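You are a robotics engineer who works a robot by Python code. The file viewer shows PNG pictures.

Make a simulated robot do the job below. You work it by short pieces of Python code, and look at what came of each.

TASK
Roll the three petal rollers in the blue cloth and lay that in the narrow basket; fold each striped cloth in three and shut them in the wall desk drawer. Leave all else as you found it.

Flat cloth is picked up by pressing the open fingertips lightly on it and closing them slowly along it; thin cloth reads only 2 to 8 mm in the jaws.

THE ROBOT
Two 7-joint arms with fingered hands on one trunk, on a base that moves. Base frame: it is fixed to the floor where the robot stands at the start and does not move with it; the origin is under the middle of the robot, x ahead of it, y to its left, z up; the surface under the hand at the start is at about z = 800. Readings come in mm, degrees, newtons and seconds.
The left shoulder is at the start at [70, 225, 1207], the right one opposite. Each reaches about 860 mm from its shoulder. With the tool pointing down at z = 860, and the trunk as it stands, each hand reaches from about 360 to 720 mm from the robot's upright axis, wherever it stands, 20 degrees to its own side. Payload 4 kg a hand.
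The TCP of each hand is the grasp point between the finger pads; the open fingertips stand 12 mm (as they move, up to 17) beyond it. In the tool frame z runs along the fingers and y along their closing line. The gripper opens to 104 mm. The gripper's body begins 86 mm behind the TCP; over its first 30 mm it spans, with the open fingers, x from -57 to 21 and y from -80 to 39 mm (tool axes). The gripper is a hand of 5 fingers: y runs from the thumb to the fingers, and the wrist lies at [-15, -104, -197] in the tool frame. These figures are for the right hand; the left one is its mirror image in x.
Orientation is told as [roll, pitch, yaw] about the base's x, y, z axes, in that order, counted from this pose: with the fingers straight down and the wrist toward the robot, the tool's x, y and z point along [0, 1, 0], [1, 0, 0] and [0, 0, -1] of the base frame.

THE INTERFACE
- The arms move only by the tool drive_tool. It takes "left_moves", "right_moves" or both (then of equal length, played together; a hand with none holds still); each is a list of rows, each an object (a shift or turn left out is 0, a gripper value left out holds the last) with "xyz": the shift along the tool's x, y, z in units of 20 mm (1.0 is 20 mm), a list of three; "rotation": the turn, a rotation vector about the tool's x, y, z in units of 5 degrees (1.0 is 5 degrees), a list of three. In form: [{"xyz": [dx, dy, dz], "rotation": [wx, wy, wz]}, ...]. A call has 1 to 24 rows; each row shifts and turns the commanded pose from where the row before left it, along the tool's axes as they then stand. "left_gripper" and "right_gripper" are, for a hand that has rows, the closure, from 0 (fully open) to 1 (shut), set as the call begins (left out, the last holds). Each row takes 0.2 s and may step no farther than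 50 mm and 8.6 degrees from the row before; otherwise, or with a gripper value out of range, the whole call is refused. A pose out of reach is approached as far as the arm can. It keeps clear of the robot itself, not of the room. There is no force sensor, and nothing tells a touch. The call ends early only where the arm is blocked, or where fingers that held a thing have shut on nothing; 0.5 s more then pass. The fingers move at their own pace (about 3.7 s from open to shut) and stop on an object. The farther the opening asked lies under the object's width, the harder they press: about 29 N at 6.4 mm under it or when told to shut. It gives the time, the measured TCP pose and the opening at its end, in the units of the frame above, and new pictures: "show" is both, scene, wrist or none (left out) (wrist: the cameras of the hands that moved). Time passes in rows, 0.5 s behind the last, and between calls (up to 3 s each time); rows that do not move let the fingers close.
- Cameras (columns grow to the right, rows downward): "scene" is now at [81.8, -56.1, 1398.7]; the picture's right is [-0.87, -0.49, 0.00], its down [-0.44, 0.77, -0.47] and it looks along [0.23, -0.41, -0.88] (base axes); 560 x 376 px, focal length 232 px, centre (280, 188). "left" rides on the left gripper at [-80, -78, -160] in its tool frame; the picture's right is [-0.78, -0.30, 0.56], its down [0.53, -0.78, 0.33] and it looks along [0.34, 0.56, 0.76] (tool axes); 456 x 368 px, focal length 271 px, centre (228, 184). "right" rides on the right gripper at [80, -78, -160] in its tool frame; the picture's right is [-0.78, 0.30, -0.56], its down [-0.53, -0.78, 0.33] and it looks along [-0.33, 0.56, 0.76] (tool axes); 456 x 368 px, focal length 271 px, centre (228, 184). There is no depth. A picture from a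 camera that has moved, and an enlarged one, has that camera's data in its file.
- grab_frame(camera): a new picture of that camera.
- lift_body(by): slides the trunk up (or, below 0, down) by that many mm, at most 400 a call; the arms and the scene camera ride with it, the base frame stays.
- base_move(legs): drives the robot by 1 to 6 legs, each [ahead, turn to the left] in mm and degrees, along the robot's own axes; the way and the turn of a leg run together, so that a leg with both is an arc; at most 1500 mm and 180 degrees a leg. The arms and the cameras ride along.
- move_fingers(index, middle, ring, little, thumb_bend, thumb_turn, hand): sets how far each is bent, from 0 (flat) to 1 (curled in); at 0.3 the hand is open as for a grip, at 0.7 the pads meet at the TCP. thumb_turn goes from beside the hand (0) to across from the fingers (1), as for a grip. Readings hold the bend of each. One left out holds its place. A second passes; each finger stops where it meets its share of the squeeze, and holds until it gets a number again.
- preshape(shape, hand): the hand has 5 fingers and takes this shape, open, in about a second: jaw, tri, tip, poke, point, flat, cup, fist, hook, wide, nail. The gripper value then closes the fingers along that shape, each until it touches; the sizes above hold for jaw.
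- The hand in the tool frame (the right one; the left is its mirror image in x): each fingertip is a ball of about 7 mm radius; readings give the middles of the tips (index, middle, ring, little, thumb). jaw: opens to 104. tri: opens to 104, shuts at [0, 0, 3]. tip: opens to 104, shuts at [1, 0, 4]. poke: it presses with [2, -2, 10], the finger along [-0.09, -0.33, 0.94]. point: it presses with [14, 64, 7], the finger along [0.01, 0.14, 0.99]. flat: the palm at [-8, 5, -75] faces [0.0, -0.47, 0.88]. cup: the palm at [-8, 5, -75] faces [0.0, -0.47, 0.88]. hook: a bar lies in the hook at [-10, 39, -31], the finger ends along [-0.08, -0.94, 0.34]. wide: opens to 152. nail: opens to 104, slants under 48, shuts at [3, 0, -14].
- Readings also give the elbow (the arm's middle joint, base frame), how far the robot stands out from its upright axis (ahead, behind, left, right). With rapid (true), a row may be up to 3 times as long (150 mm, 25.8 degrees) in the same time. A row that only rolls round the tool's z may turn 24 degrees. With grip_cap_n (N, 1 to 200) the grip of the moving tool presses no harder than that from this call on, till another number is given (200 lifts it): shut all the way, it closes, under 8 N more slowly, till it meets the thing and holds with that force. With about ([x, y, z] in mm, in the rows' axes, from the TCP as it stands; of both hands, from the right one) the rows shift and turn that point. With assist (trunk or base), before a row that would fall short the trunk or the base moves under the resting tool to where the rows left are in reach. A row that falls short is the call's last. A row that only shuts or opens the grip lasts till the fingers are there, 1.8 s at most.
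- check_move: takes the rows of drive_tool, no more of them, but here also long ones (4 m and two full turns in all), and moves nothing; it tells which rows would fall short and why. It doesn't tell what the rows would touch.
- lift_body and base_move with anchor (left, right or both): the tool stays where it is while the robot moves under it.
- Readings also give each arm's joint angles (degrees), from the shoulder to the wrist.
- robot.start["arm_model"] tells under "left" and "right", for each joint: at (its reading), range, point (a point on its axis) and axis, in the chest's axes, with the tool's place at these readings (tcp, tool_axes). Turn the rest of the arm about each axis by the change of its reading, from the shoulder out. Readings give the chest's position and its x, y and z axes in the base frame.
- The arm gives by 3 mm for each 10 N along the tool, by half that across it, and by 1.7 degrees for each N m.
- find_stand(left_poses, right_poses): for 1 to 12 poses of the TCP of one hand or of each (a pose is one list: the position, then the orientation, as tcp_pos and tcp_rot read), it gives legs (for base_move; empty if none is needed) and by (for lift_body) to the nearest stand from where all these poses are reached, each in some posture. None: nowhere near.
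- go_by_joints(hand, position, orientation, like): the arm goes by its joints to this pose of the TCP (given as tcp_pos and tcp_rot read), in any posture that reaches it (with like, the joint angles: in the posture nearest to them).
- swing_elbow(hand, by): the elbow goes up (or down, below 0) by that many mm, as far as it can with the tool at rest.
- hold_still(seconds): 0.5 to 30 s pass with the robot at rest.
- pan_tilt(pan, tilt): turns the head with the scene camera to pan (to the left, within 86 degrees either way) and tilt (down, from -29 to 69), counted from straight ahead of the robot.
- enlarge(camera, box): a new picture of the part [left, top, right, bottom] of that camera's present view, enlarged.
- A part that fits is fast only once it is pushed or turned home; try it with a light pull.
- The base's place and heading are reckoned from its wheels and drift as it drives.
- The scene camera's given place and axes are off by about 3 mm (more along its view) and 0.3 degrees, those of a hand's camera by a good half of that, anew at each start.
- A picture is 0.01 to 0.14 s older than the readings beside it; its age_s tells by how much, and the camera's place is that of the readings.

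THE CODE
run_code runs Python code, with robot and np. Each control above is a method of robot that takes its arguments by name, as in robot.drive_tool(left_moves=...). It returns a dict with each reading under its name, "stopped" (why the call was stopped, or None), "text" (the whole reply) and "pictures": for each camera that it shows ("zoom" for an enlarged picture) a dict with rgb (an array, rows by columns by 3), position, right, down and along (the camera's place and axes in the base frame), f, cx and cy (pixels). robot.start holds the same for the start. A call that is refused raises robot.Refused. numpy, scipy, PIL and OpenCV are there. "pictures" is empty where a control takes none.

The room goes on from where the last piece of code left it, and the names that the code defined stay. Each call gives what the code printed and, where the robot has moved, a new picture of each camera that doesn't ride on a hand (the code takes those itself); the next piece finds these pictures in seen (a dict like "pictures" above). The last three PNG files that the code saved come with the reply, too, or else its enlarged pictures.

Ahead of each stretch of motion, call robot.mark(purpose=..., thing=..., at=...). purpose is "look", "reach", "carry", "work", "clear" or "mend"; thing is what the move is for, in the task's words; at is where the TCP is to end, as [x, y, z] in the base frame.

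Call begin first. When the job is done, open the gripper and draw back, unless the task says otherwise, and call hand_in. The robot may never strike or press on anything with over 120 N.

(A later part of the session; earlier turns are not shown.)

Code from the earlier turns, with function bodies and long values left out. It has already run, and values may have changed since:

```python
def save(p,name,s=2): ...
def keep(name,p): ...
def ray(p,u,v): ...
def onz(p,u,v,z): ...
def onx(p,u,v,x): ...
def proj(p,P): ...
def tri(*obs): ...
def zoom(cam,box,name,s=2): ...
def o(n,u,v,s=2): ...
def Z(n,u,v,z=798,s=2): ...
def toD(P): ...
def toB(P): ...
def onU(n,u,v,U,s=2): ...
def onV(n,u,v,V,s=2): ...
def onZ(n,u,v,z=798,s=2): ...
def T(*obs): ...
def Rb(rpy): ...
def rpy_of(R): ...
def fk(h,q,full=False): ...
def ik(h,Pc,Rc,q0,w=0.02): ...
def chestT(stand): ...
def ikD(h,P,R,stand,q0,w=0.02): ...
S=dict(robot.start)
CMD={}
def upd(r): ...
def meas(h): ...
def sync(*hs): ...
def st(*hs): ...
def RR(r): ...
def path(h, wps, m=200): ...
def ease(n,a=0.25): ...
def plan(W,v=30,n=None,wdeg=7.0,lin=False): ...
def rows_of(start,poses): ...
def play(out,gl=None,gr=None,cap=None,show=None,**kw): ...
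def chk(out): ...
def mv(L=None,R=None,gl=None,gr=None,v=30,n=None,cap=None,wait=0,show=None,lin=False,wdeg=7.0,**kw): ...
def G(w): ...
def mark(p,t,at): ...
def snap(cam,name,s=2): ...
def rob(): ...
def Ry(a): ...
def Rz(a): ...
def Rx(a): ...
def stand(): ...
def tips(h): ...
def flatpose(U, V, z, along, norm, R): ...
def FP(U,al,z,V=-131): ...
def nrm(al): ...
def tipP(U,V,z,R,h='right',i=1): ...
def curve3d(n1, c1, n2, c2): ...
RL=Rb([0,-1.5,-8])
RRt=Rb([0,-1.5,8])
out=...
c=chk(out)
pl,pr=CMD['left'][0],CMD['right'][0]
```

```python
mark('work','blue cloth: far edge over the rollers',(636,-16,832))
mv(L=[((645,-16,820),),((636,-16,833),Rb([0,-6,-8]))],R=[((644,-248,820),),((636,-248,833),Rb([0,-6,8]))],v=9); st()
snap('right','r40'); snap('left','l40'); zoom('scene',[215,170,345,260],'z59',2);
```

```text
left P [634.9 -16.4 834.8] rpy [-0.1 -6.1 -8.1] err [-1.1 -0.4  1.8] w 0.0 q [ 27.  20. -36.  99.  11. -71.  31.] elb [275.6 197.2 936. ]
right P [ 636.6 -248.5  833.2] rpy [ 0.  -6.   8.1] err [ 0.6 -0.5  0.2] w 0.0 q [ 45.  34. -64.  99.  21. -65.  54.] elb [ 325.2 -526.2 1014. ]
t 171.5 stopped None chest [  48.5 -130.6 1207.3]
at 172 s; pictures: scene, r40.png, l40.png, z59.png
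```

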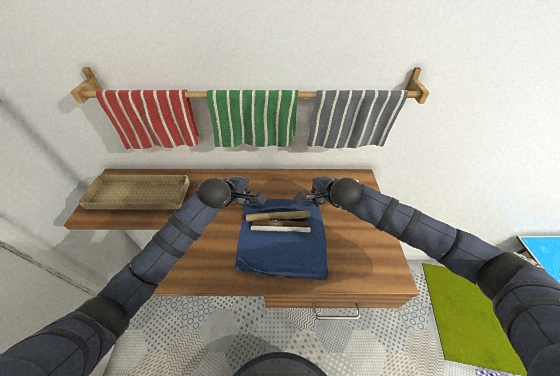

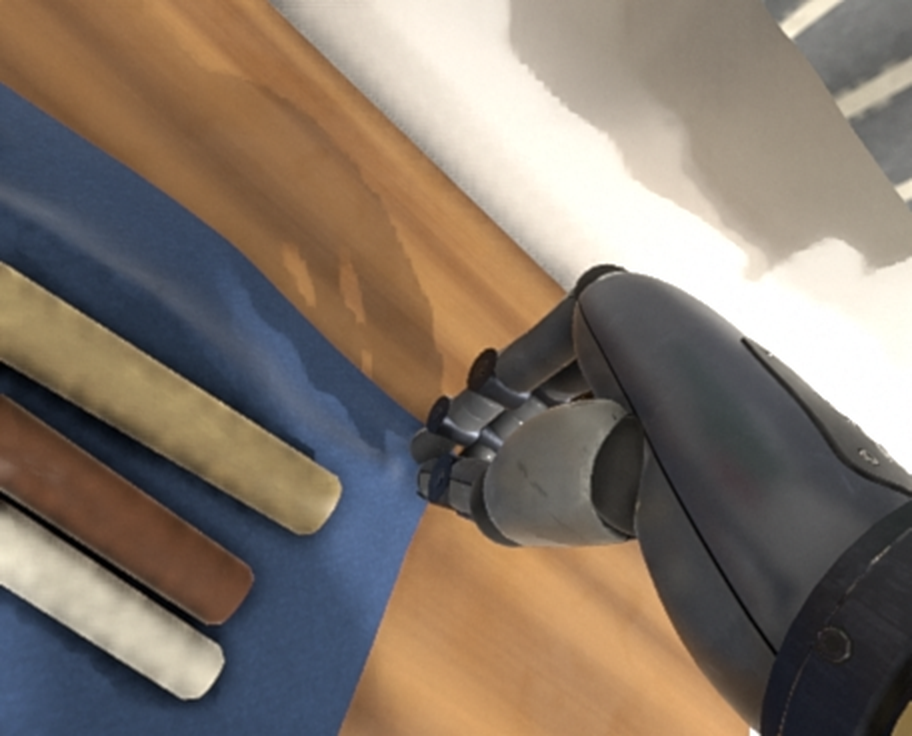

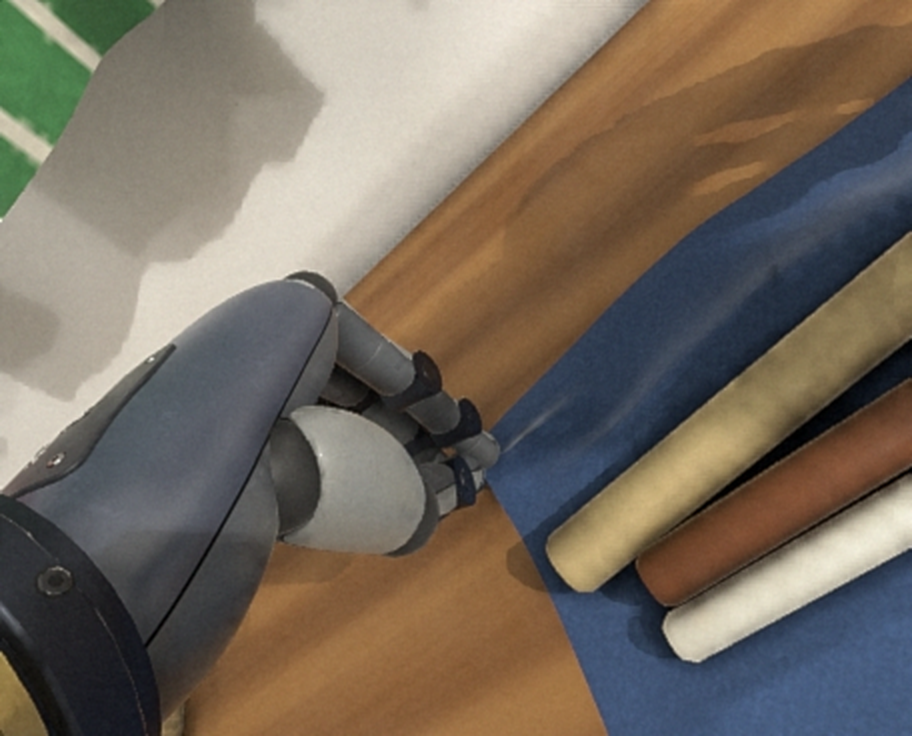

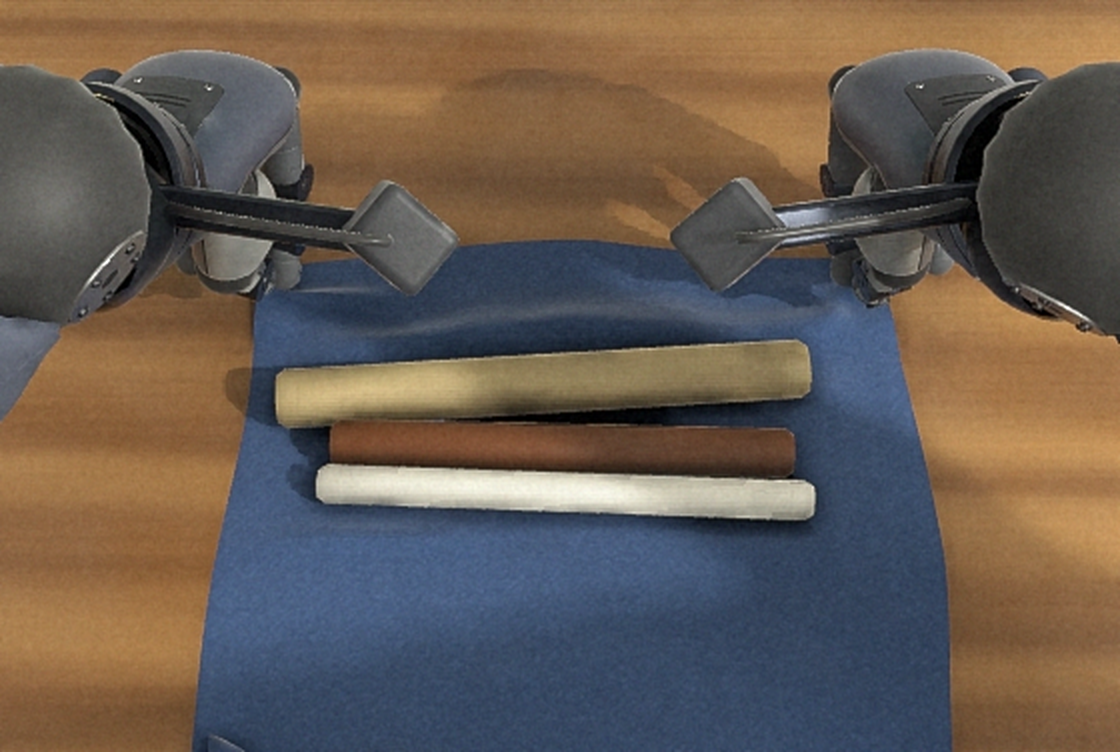

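```python
print(onZ('z59',305,265,801),onZ('z59',825,259,801),onZ('z59',254,320,801),onZ('z59',893,320,801),onZ('l40',495,425,801),onZ('r40',420,424,801))
RL=Rb([0,-1,-12]);RRt=Rb([0,-1,10])
mark('mend','far corners of the blue cloth',(638,-21,809))
mv(L=[((638,-20,828),RL),((638.5,-21,824),RL)],R=[((638,-245,828),RRt),((639.5,-244,824),RRt)],gl=G(35),gr=G(35),n=6)
mv(L=[((639,-21,808.3),)],R=[((639.5,-244,808.3),)],n=3); st(); print(tips('left'),tips('right'))
snap('right','r41'); snap('left','l41');
```

```text
[667.7 -25.4 801. ] [ 671.5 -236.3  801. ] [639.8  -7.7 801. ] [ 640.7 -260.5  801. ] [667.4 -22.9 801. ] [ 669.1 -243.2  801. ]
left P [638.1 -21.9 812.8] rpy [ -0.1  -1.3 -12. ] err [-0.9 -0.9  4.5] w 34.6 q [ 30.  19. -37.  93.  17. -71.  26.] elb [288.3 190.8 941. ]
right P [ 638.9 -244.   811.6] rpy [ 0.3 -1.1 10.3] err [-0.6 -0.   3.3] w 35.4 q [ 46.  32. -64.  93.  27. -63.  48.] elb [ 334.2 -514.6 1014. ]
t 174.9 stopped None chest [  46.7 -130.7 1207.6]
[[660.  -33.  809.4]
 [663.7 -15.9 809.6]
 [666.8  -0.6 811.8]
 [673.1  15.2 825.3]
 [613.8 -16.4 808.8]] [[ 661.8 -233.3  807.8]
 [ 666.  -251.2  807.9]
 [ 668.5 -267.4  811.9]
 [ 672.7 -281.5  823.6]
 [ 614.  -248.1  807.7]]
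at 175 s; pictures: scene, r41.png, l41.png
```

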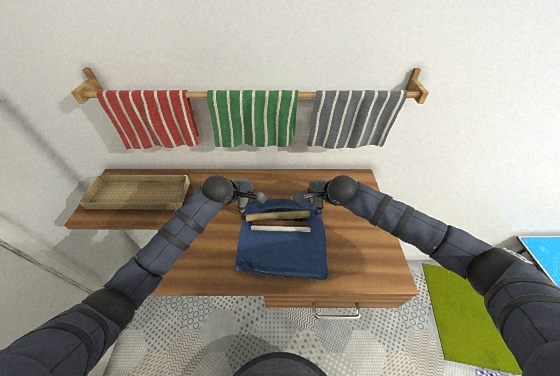

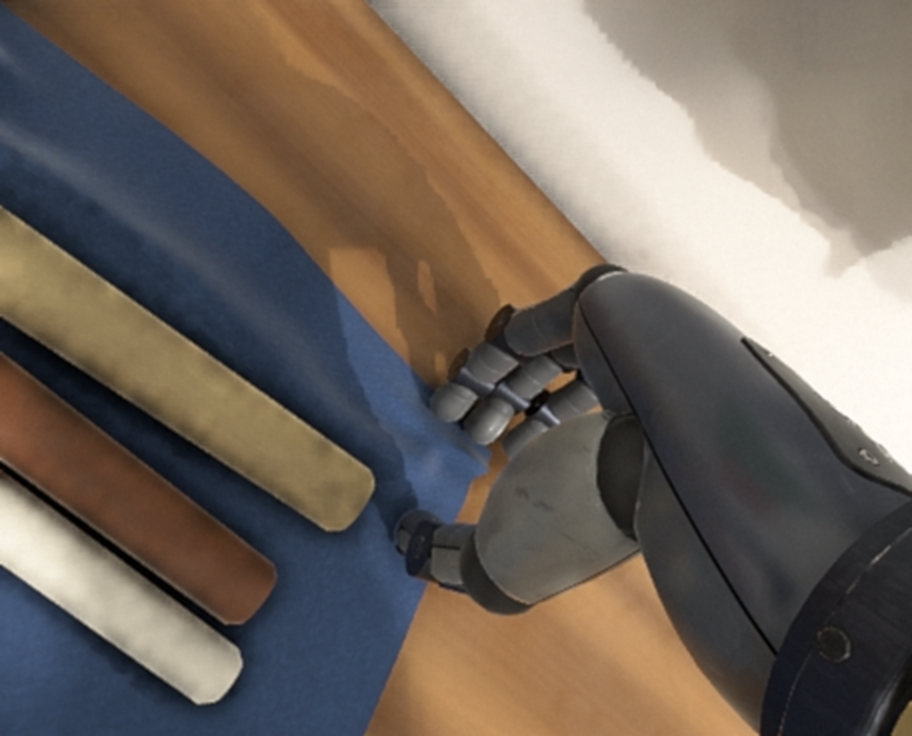

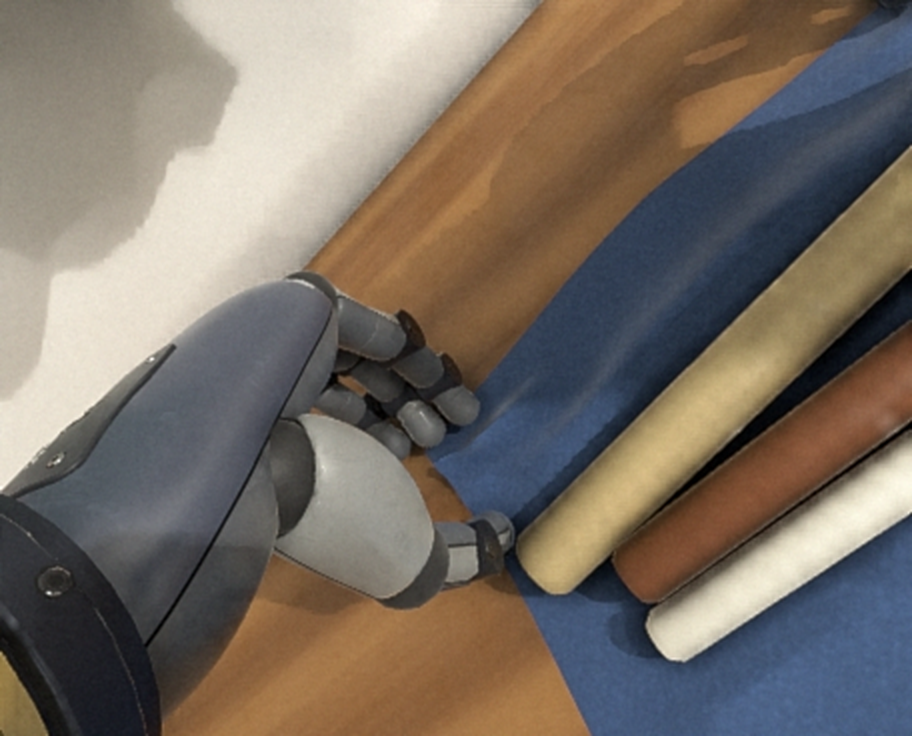

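```python
pl,pr=CMD['left'][0],CMD['right'][0]
mv(L=[(pl+[-4,1,0],)],R=[(pr+[-4,-1,0],)],gl=1,gr=1,cap=20,n=5,wait=3); st(); print(tips('left'),tips('right'))
snap('right','r42'); snap('left','l42'); zoom('scene',[215,170,345,260],'z60',2);
```

```text
left P [634.9 -21.9 811.9] rpy [ -0.1  -1.5 -12.1] err [-0.1 -1.9  3.6] w 0.0 q [ 29.  19. -37.  94.  16. -71.  26.] elb [284.4 192.3 940. ]
right P [ 636.9 -244.   812.1] rpy [ 0.4 -1.3 10.3] err [1.4 1.  3.8] w 0.0 q [ 46.  32. -64.  94.  26. -63.  49.] elb [ 331.8 -516.7 1013. ]
t 178.4 stopped None chest [  47.5 -130.6 1207.4]
[[632.  -27.6 808.3]
 [636.5  -9.6 809.1]
 [640.7   4.  812.6]
 [645.6  20.2 823.3]
 [637.3 -19.8 811.5]] [[ 638.7 -238.3  807.9]
 [ 641.6 -253.1  807.9]
 [ 641.3 -271.4  811.7]
 [ 645.2 -286.9  824.3]
 [ 627.9 -247.1  809. ]]
at 178 s; pictures: scene, r42.png, l42.png, z60.png
```

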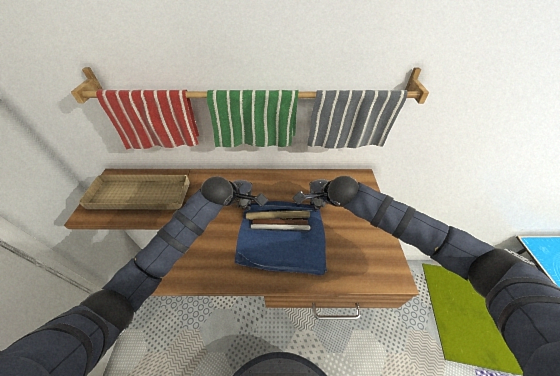

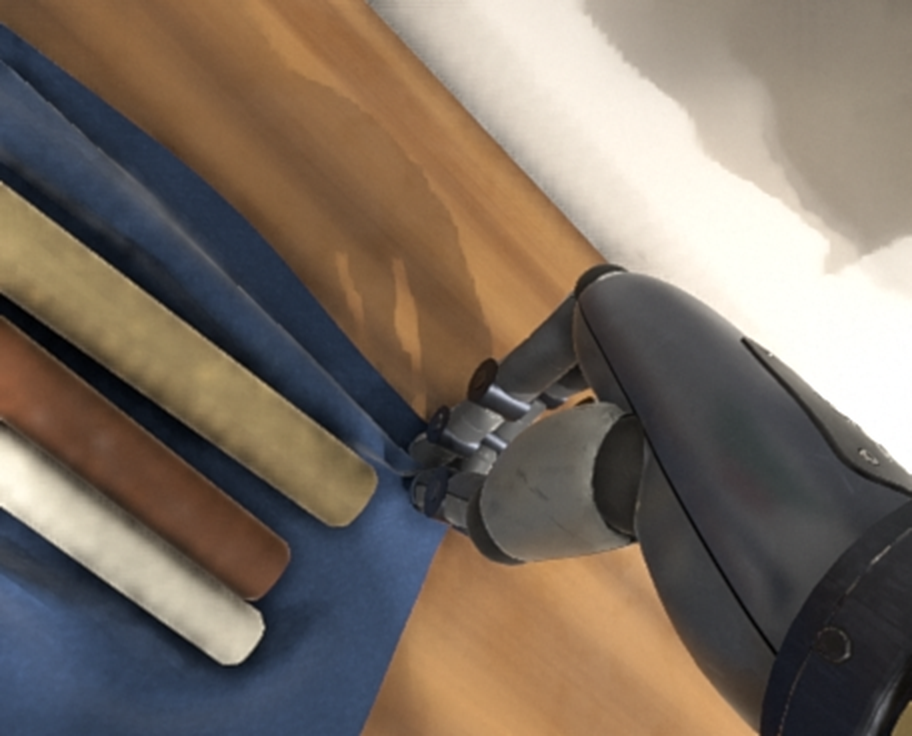

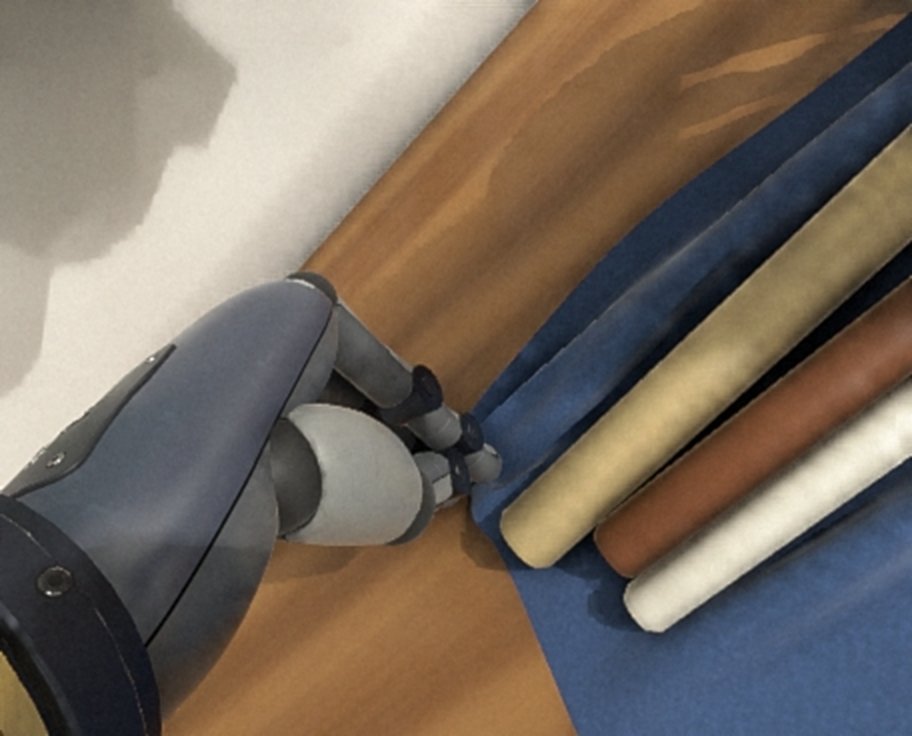

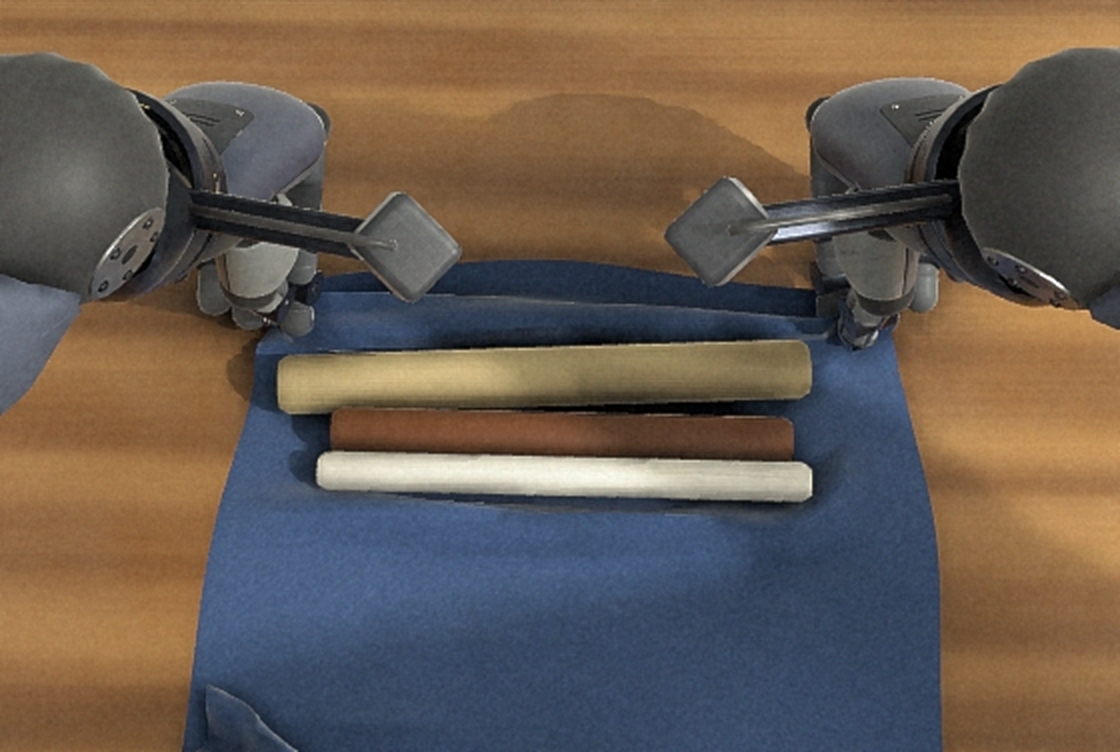

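```python
mark('work','blue cloth: far edge over the rollers',(626,-23,833))
mv(L=[((633,-22,820),),((626,-23,833),Rb([0,-6,-12]))],R=[((634,-244,820),),((626,-242,833),Rb([0,-6,10]))],v=9); st()
snap('right','r43'); snap('left','l43'); zoom('scene',[215,170,345,260],'z61',2);
```

```text
left P [625.  -24.1 834.6] rpy [  0.1  -6.4 -12.1] err [-1.  -1.1  1.6] w 0.0 q [ 26.  21. -37. 101.  13. -70.  28.] elb [270.5 201.4 934. ]
right P [ 625.4 -241.8  833.2] rpy [ 0.3 -6.1 10.2] err [-0.6  0.2  0.2] w 0.0 q [ 44.  35. -63. 101.  21. -64.  53.] elb [ 321.  -529.2 1011. ]
t 179.7 stopped None chest [  48.4 -130.6 1207.3]
at 181 s; pictures: scene, r43.png, l43.png, z61.png
```

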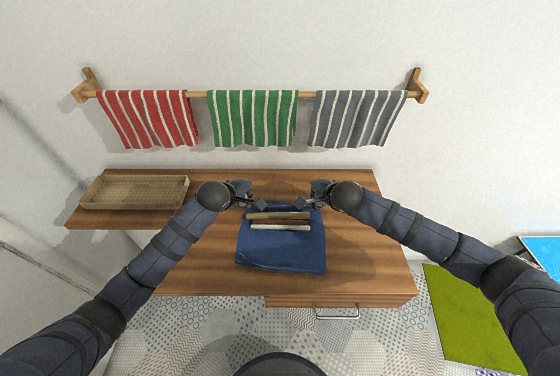

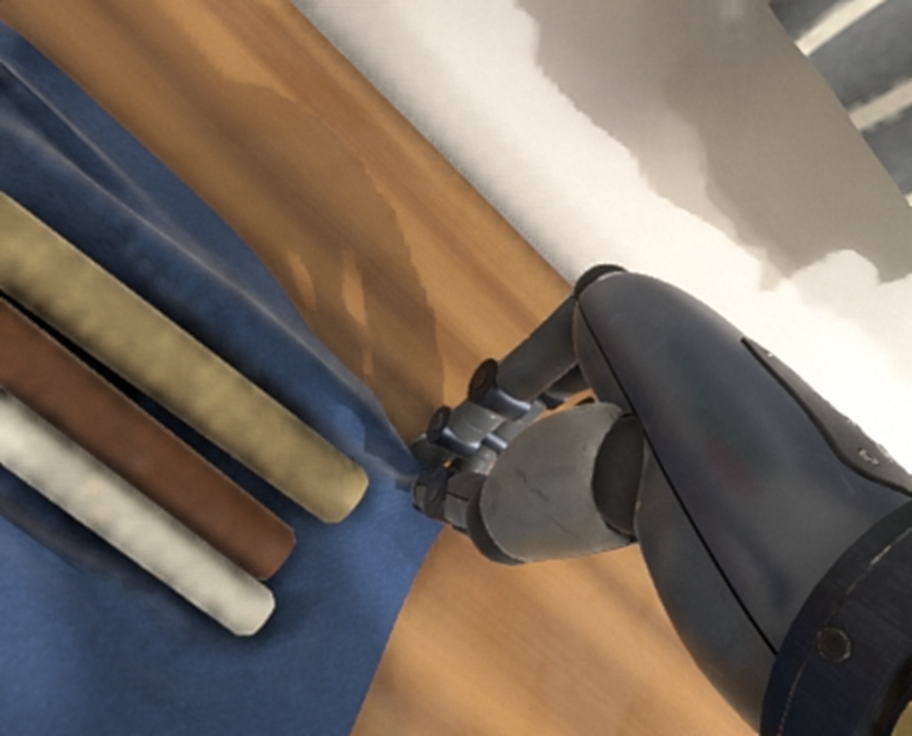

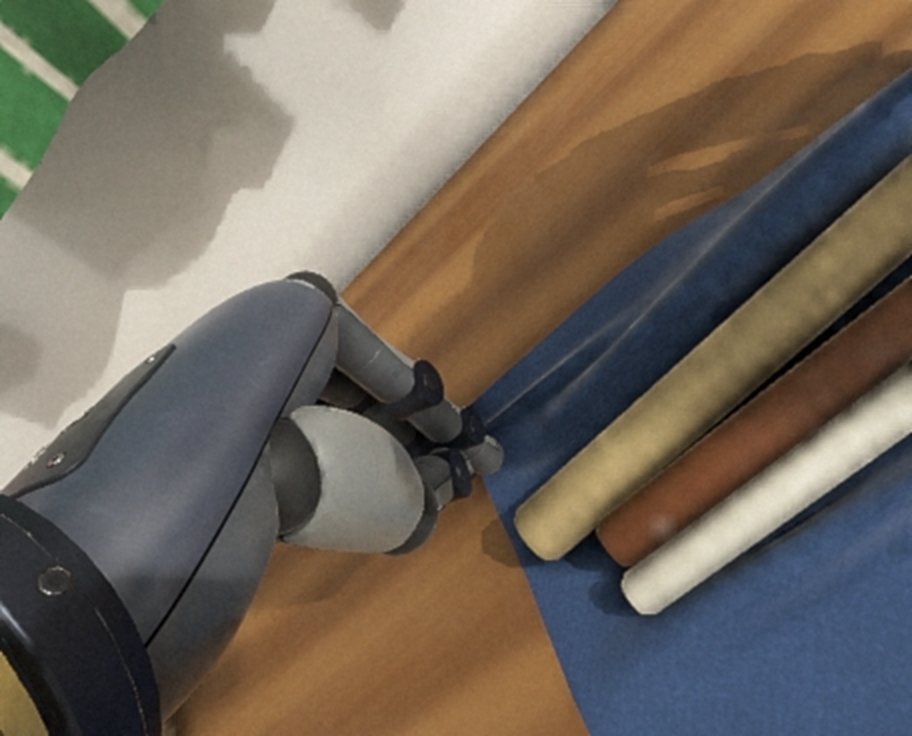

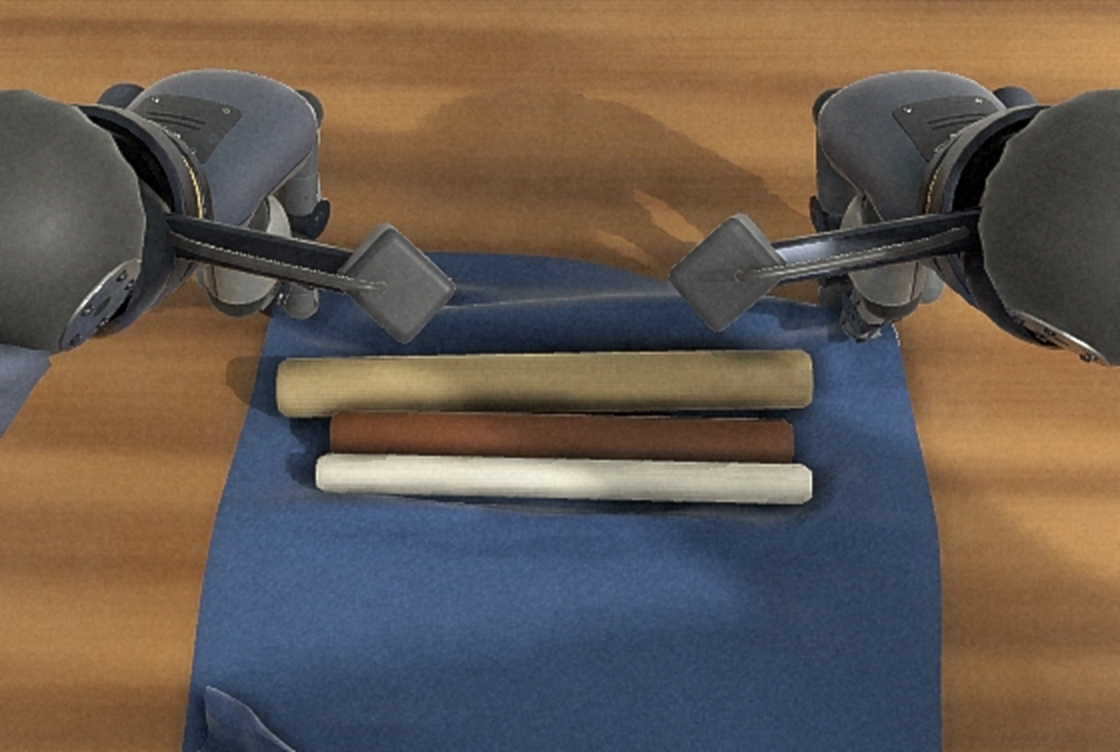

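```python
print(onZ('l43',478,400,801),onZ('l43',560,325,801),onZ('l43',500,505,801),onZ('l43',520,560,801),onZ('l43',530,540,812))
RL=Rb([0,1.3,-12])
mark('mend','far left corner of the blue cloth',(640,-22,809))
mv(L=[((636,-22,830),RL),((641,-22,825),RL)],gl=G(35),n=6)
mv(L=[((641,-22,808.5),)],n=3); st('left'); print(tips('left'))
snap('left','l44');
```

```text
[674.5 -32.2 801. ] [674. -82. 801.] [626.  -16.3 801. ] [603.  -12.4 801. ] [601.1 -23.6 812. ]
left P [640.3 -23.5 812.5] rpy [  0.    0.7 -12.1] err [-0.7 -1.5  4. ] w 34.8 q [ 31.  18. -37.  91.  18. -72.  25.] elb [295.2 185.1 944. ]
t 183.2 stopped None chest [  48.  -130.7 1207.4]
[[661.9 -34.4 808.6]
 [667.2 -18.8 808.7]
 [671.8  -1.2 811.8]
 [676.3  13.2 824.5]
 [615.6 -16.5 809.8]]
at 183 s; pictures: scene, l44.png
```

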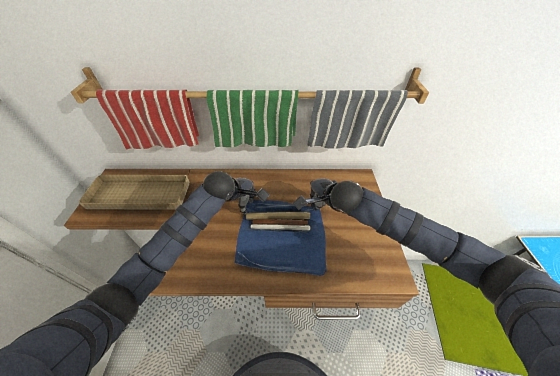

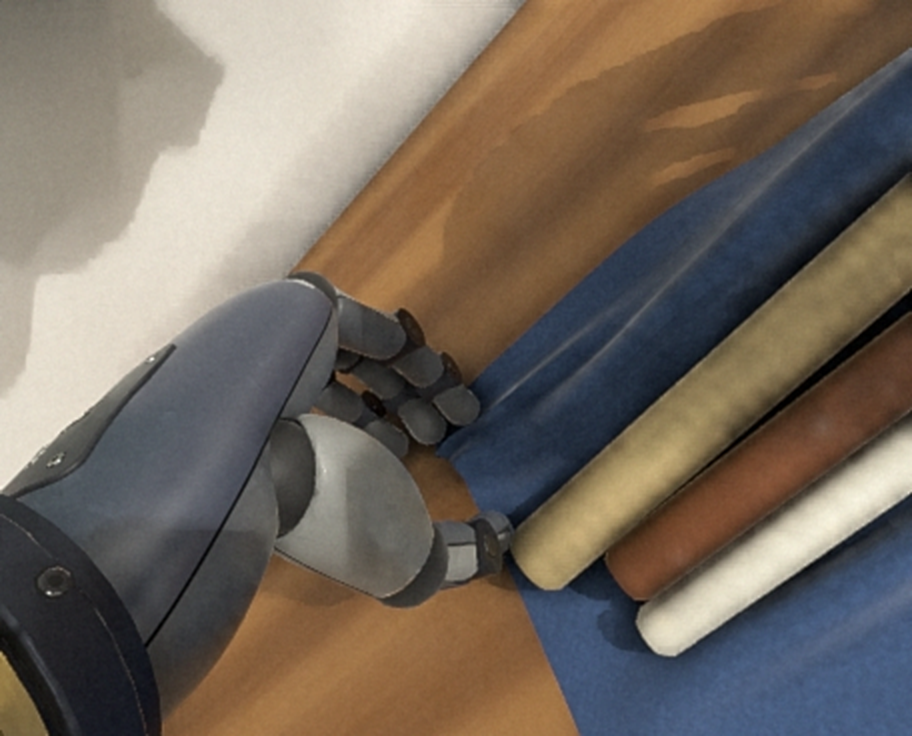

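```python
mv(L=[((643,-24,817),),((648,-29,816),),((648,-29,808.5),)],n=4); st('left'); print(tips('left'))
pl=CMD['left'][0]
mv(L=[(pl+[-5,1,0],)],gl=1,cap=20,n=5,wait=3); st('left'); print(tips('left'))
mark('work','blue cloth: far edge over the rollers',(628,-27,833))
mv(L=[((640,-28,820),),((628,-27,833),Rb([0,-6,-12]))],v=9); st()
snap('right','r45'); snap('left','l45'); zoom('scene',[215,170,345,260],'z62',2);
```

```text
left P [647.4 -30.5 812.2] rpy [  0.    0.7 -12.1] err [-0.6 -1.5  3.7] w 35.4 q [ 32.  17. -37.  89.  17. -72.  25.] elb [300.7 177.7 945. ]
t 185.1 stopped None chest [  47.7 -130.8 1207.4]
[[670.7 -41.3 808. ]
 [674.1 -24.9 808.7]
 [678.9  -8.2 811.5]
 [683.4   6.1 824.2]
 [622.7 -23.5 809.5]]
left P [643.  -29.7 811.8] rpy [  0.1   0.8 -12.1] err [-0.  -1.7  3.3] w 0.0 q [ 32.  17. -37.  90.  17. -72.  25.] elb [298.6 180.  944. ]
t 188.2 stopped None chest [  48.2 -130.8 1207.3]
[[642.  -35.3 809.3]
 [648.2 -19.8 808.3]
 [648.2  -2.6 812. ]
 [654.6  11.4 823.2]
 [645.5 -28.  810.5]]
left P [626.7 -27.9 834.1] rpy [  0.1  -6.3 -12.1] err [-1.3 -0.9  1.1] w 0.0 q [ 27.  20. -37. 100.  13. -70.  28.] elb [272.  197.7 934. ]
right P [ 625.7 -242.   833.1] rpy [ 0.3 -6.  10.3] err [-0.3 -0.   0.1] w 0.0 q [ 44.  35. -63. 101.  21. -64.  53.] elb [ 321.  -529.2 1011. ]
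t 189.7 stopped None chest [  48.6 -130.7 1207.3]
at 190 s; pictures: scene, r45.png, l45.png, z62.png
```

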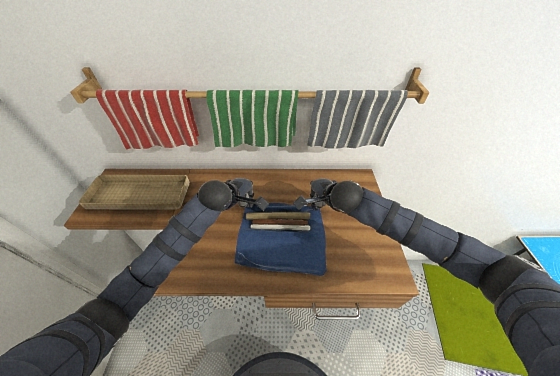

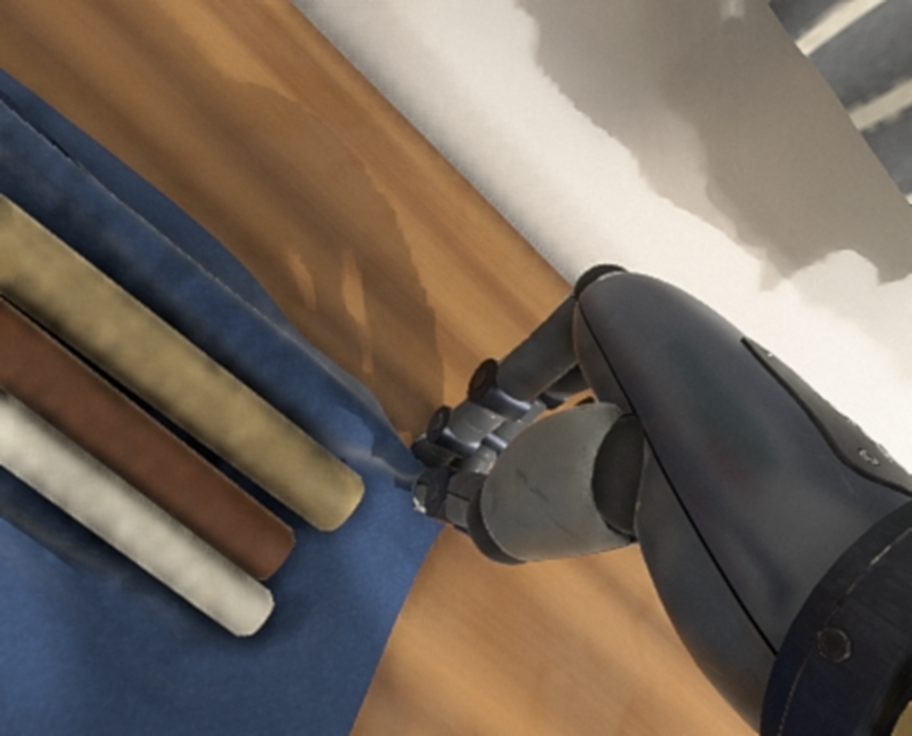

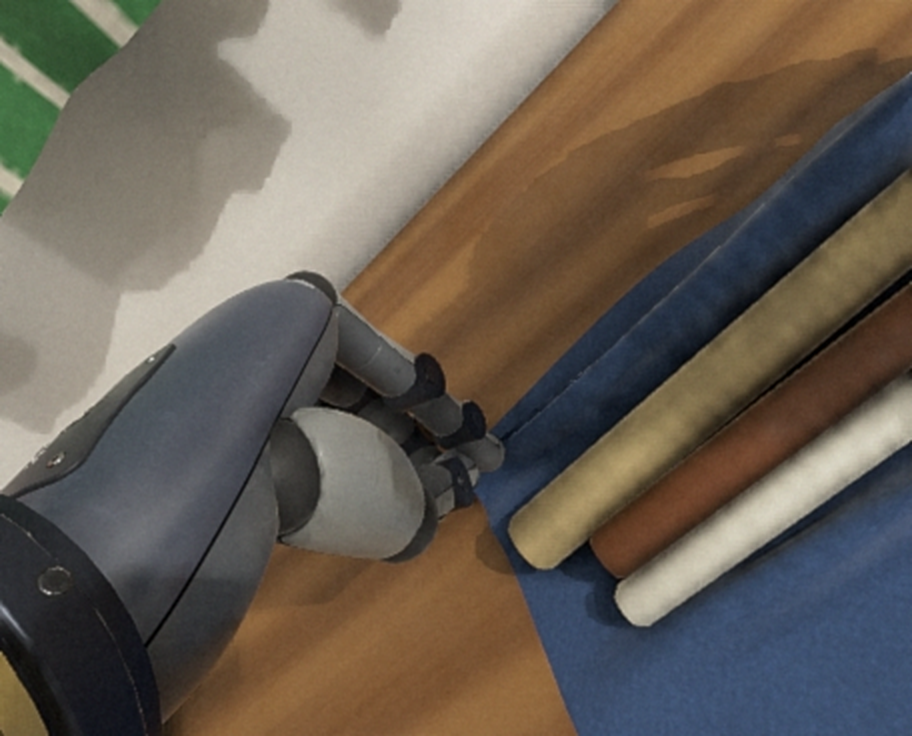

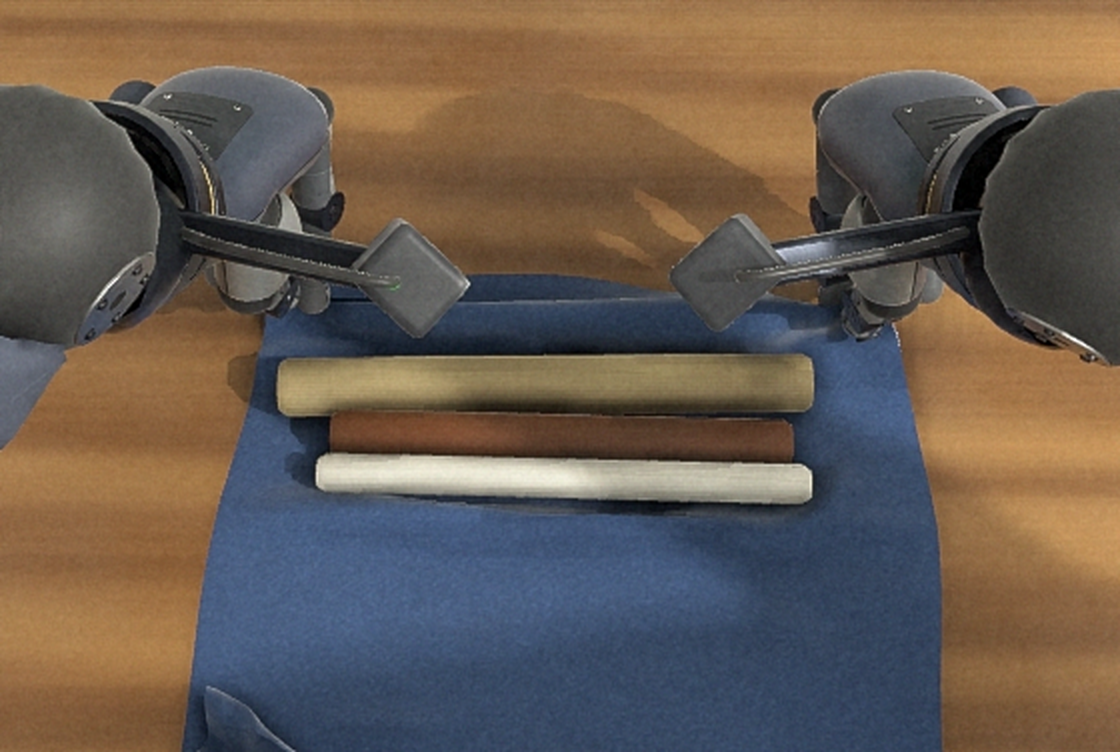

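```python
zoom('left',[230,20,456,250],'z63',2);zoom('right',[0,20,230,260],'z64',2);zoom('scene',[240,195,320,225],'z65',2);
```

```text
at 190 s; pictures: z63.png, z64.png, z65.png
```

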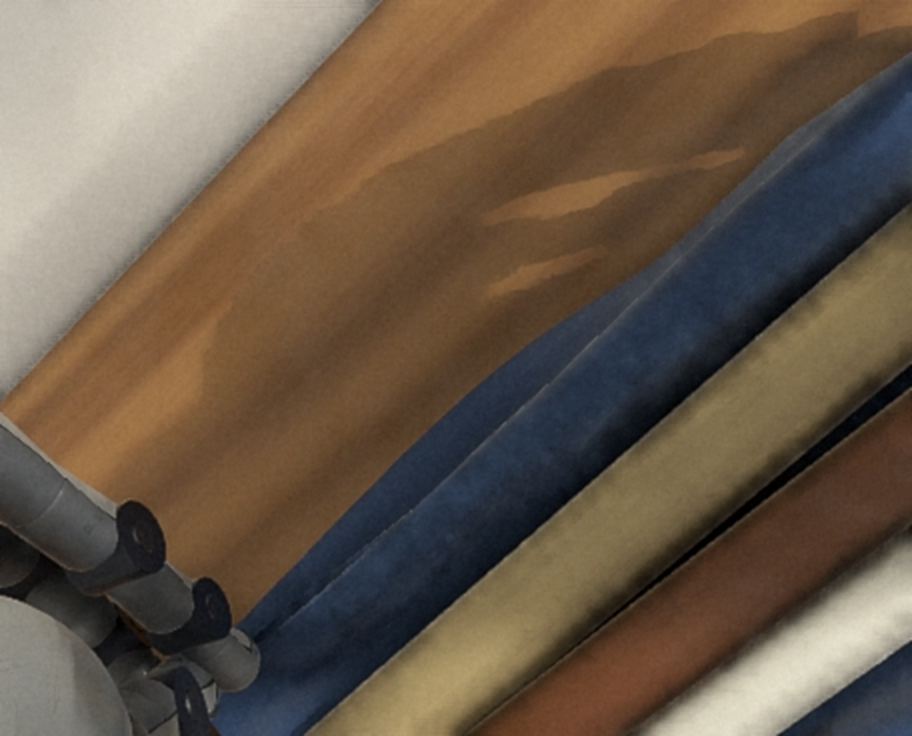

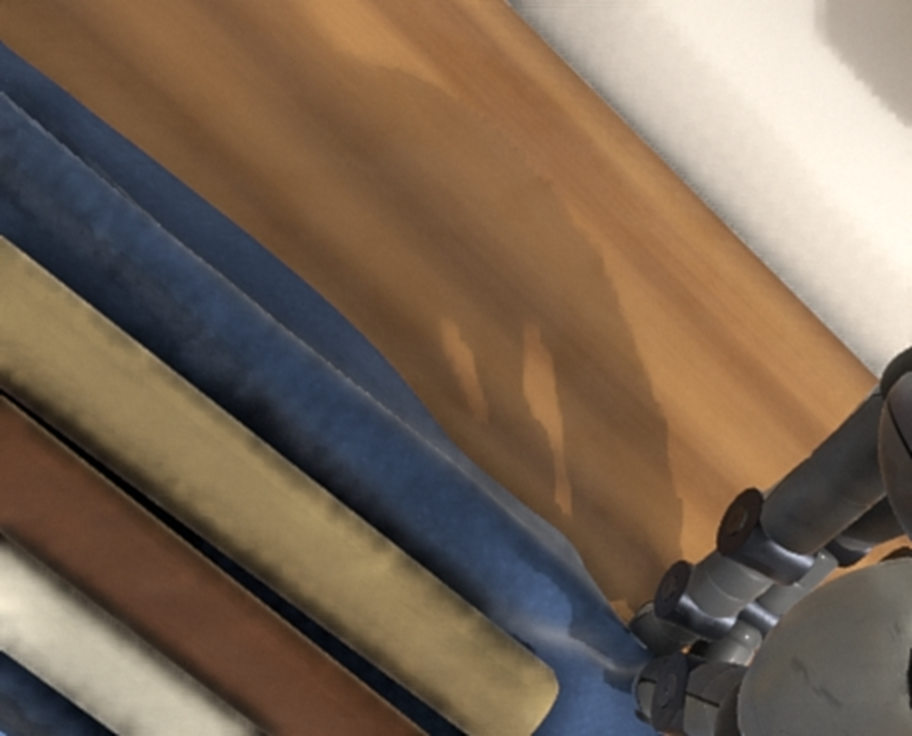

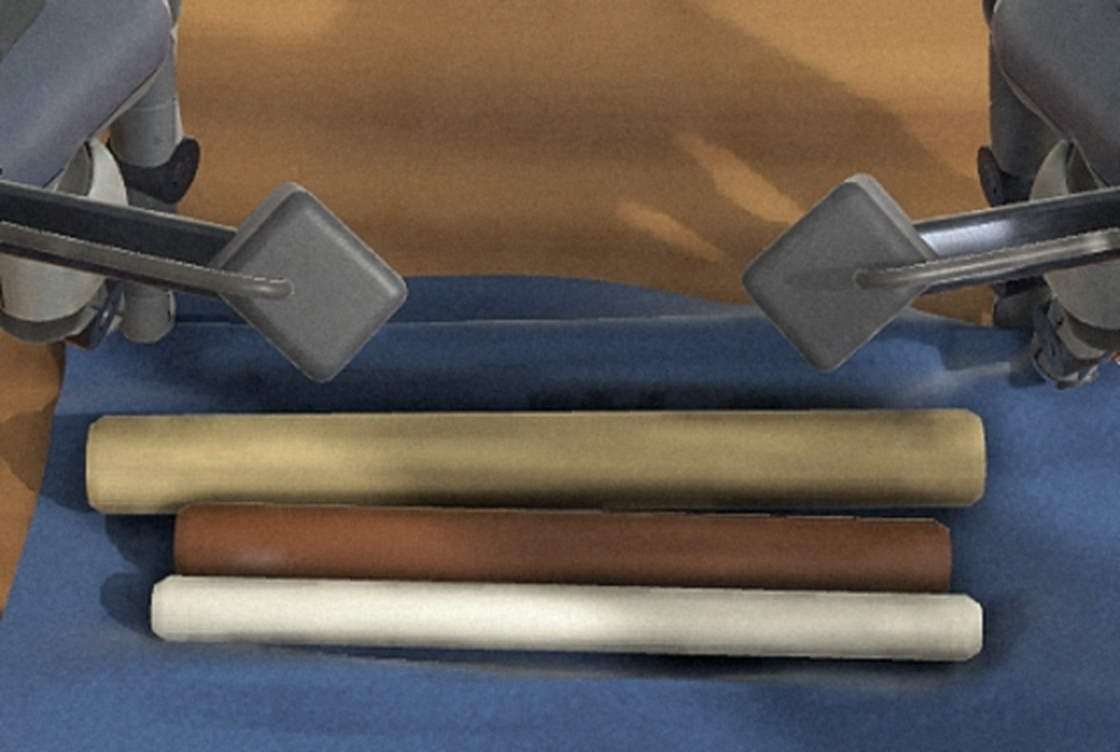

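```python
mark('mend','far left corner of the blue cloth',(645,-42,810))
RL=Rb([0,1,-14])
mv(L=[((643,-38,846),RL)],n=3)
upd(robot.preshape(shape='tip',hand='left')); print(S['left_width'],S['left_fingertips'])
mv(L=[((645,-42,840),RL)],gl=G(30),n=13); print(S['left_width'],S['left_fingertips'])
mv(L=[((645,-42,824),RL)],n=2); st('left'); print(tips('left'))
snap('left','l46'); snap('right','r46');
```

```text
90.7 [[-3.2, 58.3, 2.7], [9.9, -4.0, -42.3], [25.3, -6.9, -54.8], [35.5, -9.4, -57.5], [2.9, -57.5, 1.9]]
30.2 [[-0.2, 22.6, 3.5], [9.5, -4.3, -46.9], [25.0, -7.1, -56.0], [37.4, -8.2, -62.0], [-0.4, -23.0, 2.0]]
left P [644.4 -42.9 824.9] rpy [  0.    1.  -14.2] err [-0.6 -0.9  0.9] w 30.2 q [ 33.  16. -38.  90.  18. -74.  24.] elb [305.9 173.4 948. ]
t 197.1 stopped None chest [  48.5 -130.7 1207.3]
[[666.2 -48.6 821. ]
 [643.3 -32.9 871.9]
 [644.6 -17.2 881. ]
 [646.6  -4.9 887. ]
 [621.9 -37.7 823.3]]
at 197 s; pictures: scene, l46.png, r46.png
```

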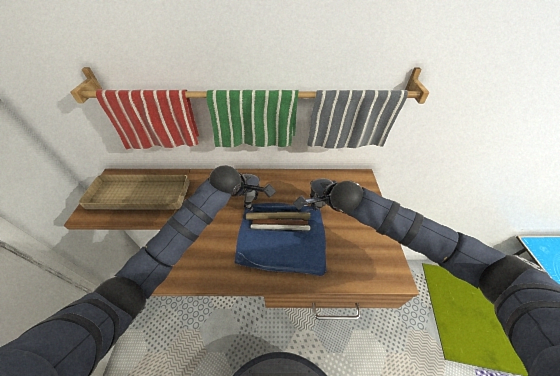

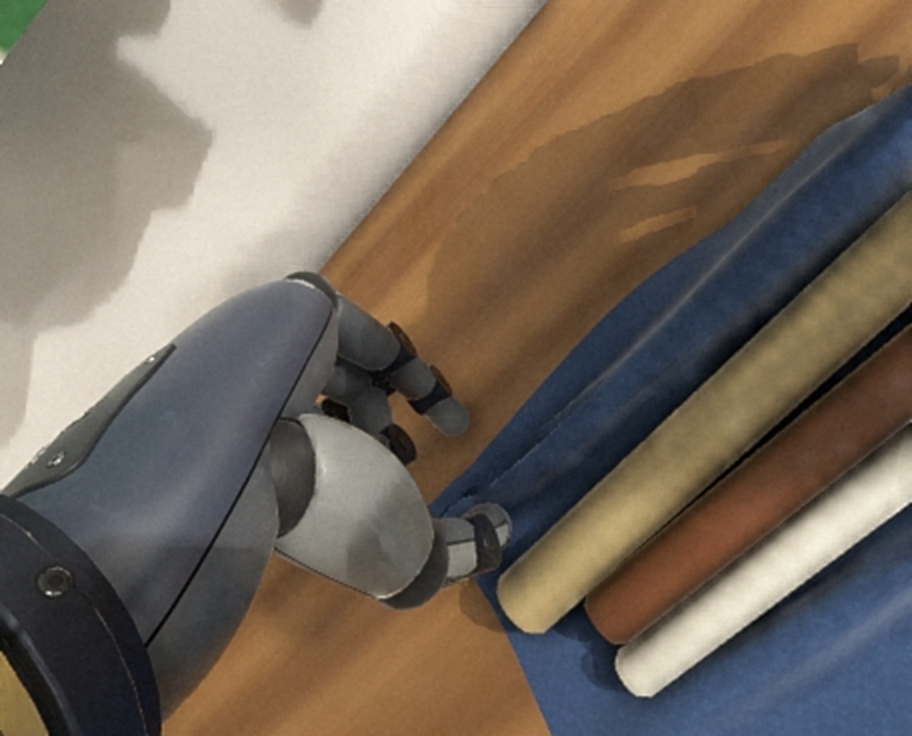

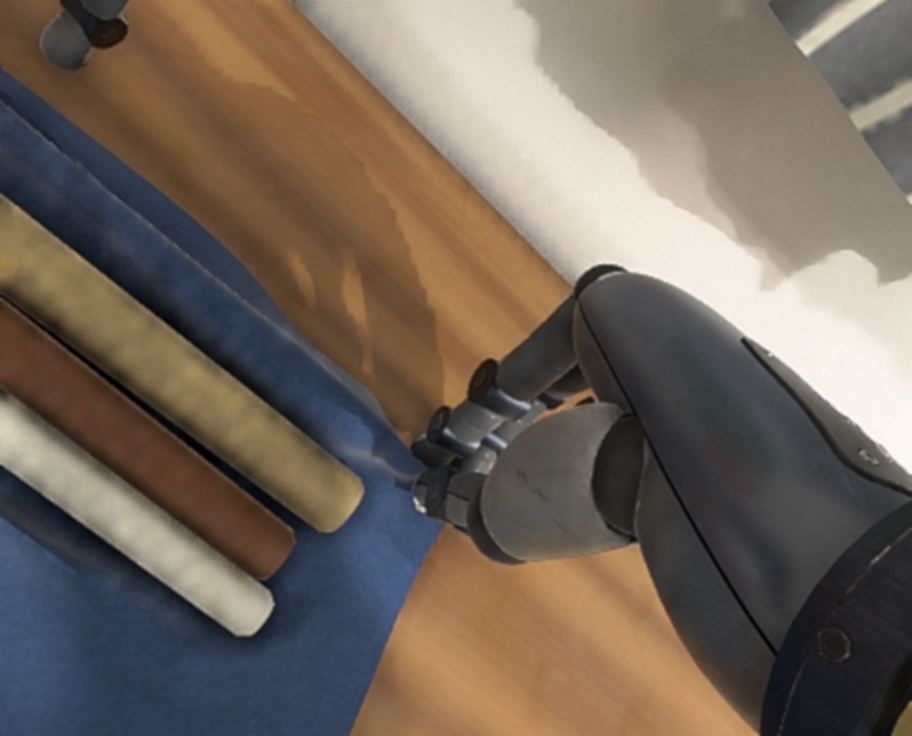

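```python
for b in curve3d('l46',[(490,482),(560,410),(640,335),(720,262)],'z65',[(100,322),(400,323),(600,319),(740,313)]): print('ridge',b)
print([onZ('l46',u,v,801) for u,v in [(435,503),(470,468),(560,362),(630,292)]])
```

```text
ridge (array([643.3, -41.8, 808.2]), [0.0, 0.1])
ridge (array([647.1, -78.8, 803.1]), [0.2, 0.3])
ridge (array([ 642.5, -117.8,  810.1]), [0.1, 0.1])
ridge (array([ 636.5, -149.8,  819.5]), [0.1, 0.1])
[array([657.6, -14.5, 801. ]), array([657.7, -35.7, 801. ]), array([663. , -91.2, 801. ]), array([ 663. , -128.3,  801. ])]
at 197 s; pictures: none, as the robot has not moved
```

```python
RL=Rb([0,0,-14])
mv(L=[((645,-42,808.8),RL)],n=3); st('left'); print(tips('left')[[0,4]])
pl=CMD['left'][0]
mv(L=[(pl+[-8,2,0],)],gl=1,cap=15,n=5,wait=2); st('left'); print(tips('left')[[0,4]])
snap('left','l47'); snap('right','r47'); zoom('scene',[240,195,320,225],'z66',2);
```

```text
left P [645.  -43.5 812.1] rpy [  0.1  -0.4 -14.3] err [-0.  -1.5  3.3] w 30.2 q [ 32.  16. -38.  90.  17. -71.  24.] elb [299.2 173.7 943. ]
t 198.2 stopped None chest [  47.7 -130.8 1207.4]
[[664.7 -49.1 808.3]
 [622.6 -38.2 809.9]]
left P [636.9 -41.4 812.8] rpy [  0.1  -0.3 -14.4] err [-0.1 -1.4  4. ] w 0.0 q [ 31.  17. -39.  92.  17. -71.  25.] elb [296. 181. 943.]
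t 200.0 stopped None chest [  47.9 -130.5 1207.3]
[[641.  -45.8 808.5]
 [628.1 -39.2 808.9]]
at 200 s; pictures: scene, l47.png, r47.png, z66.png
```

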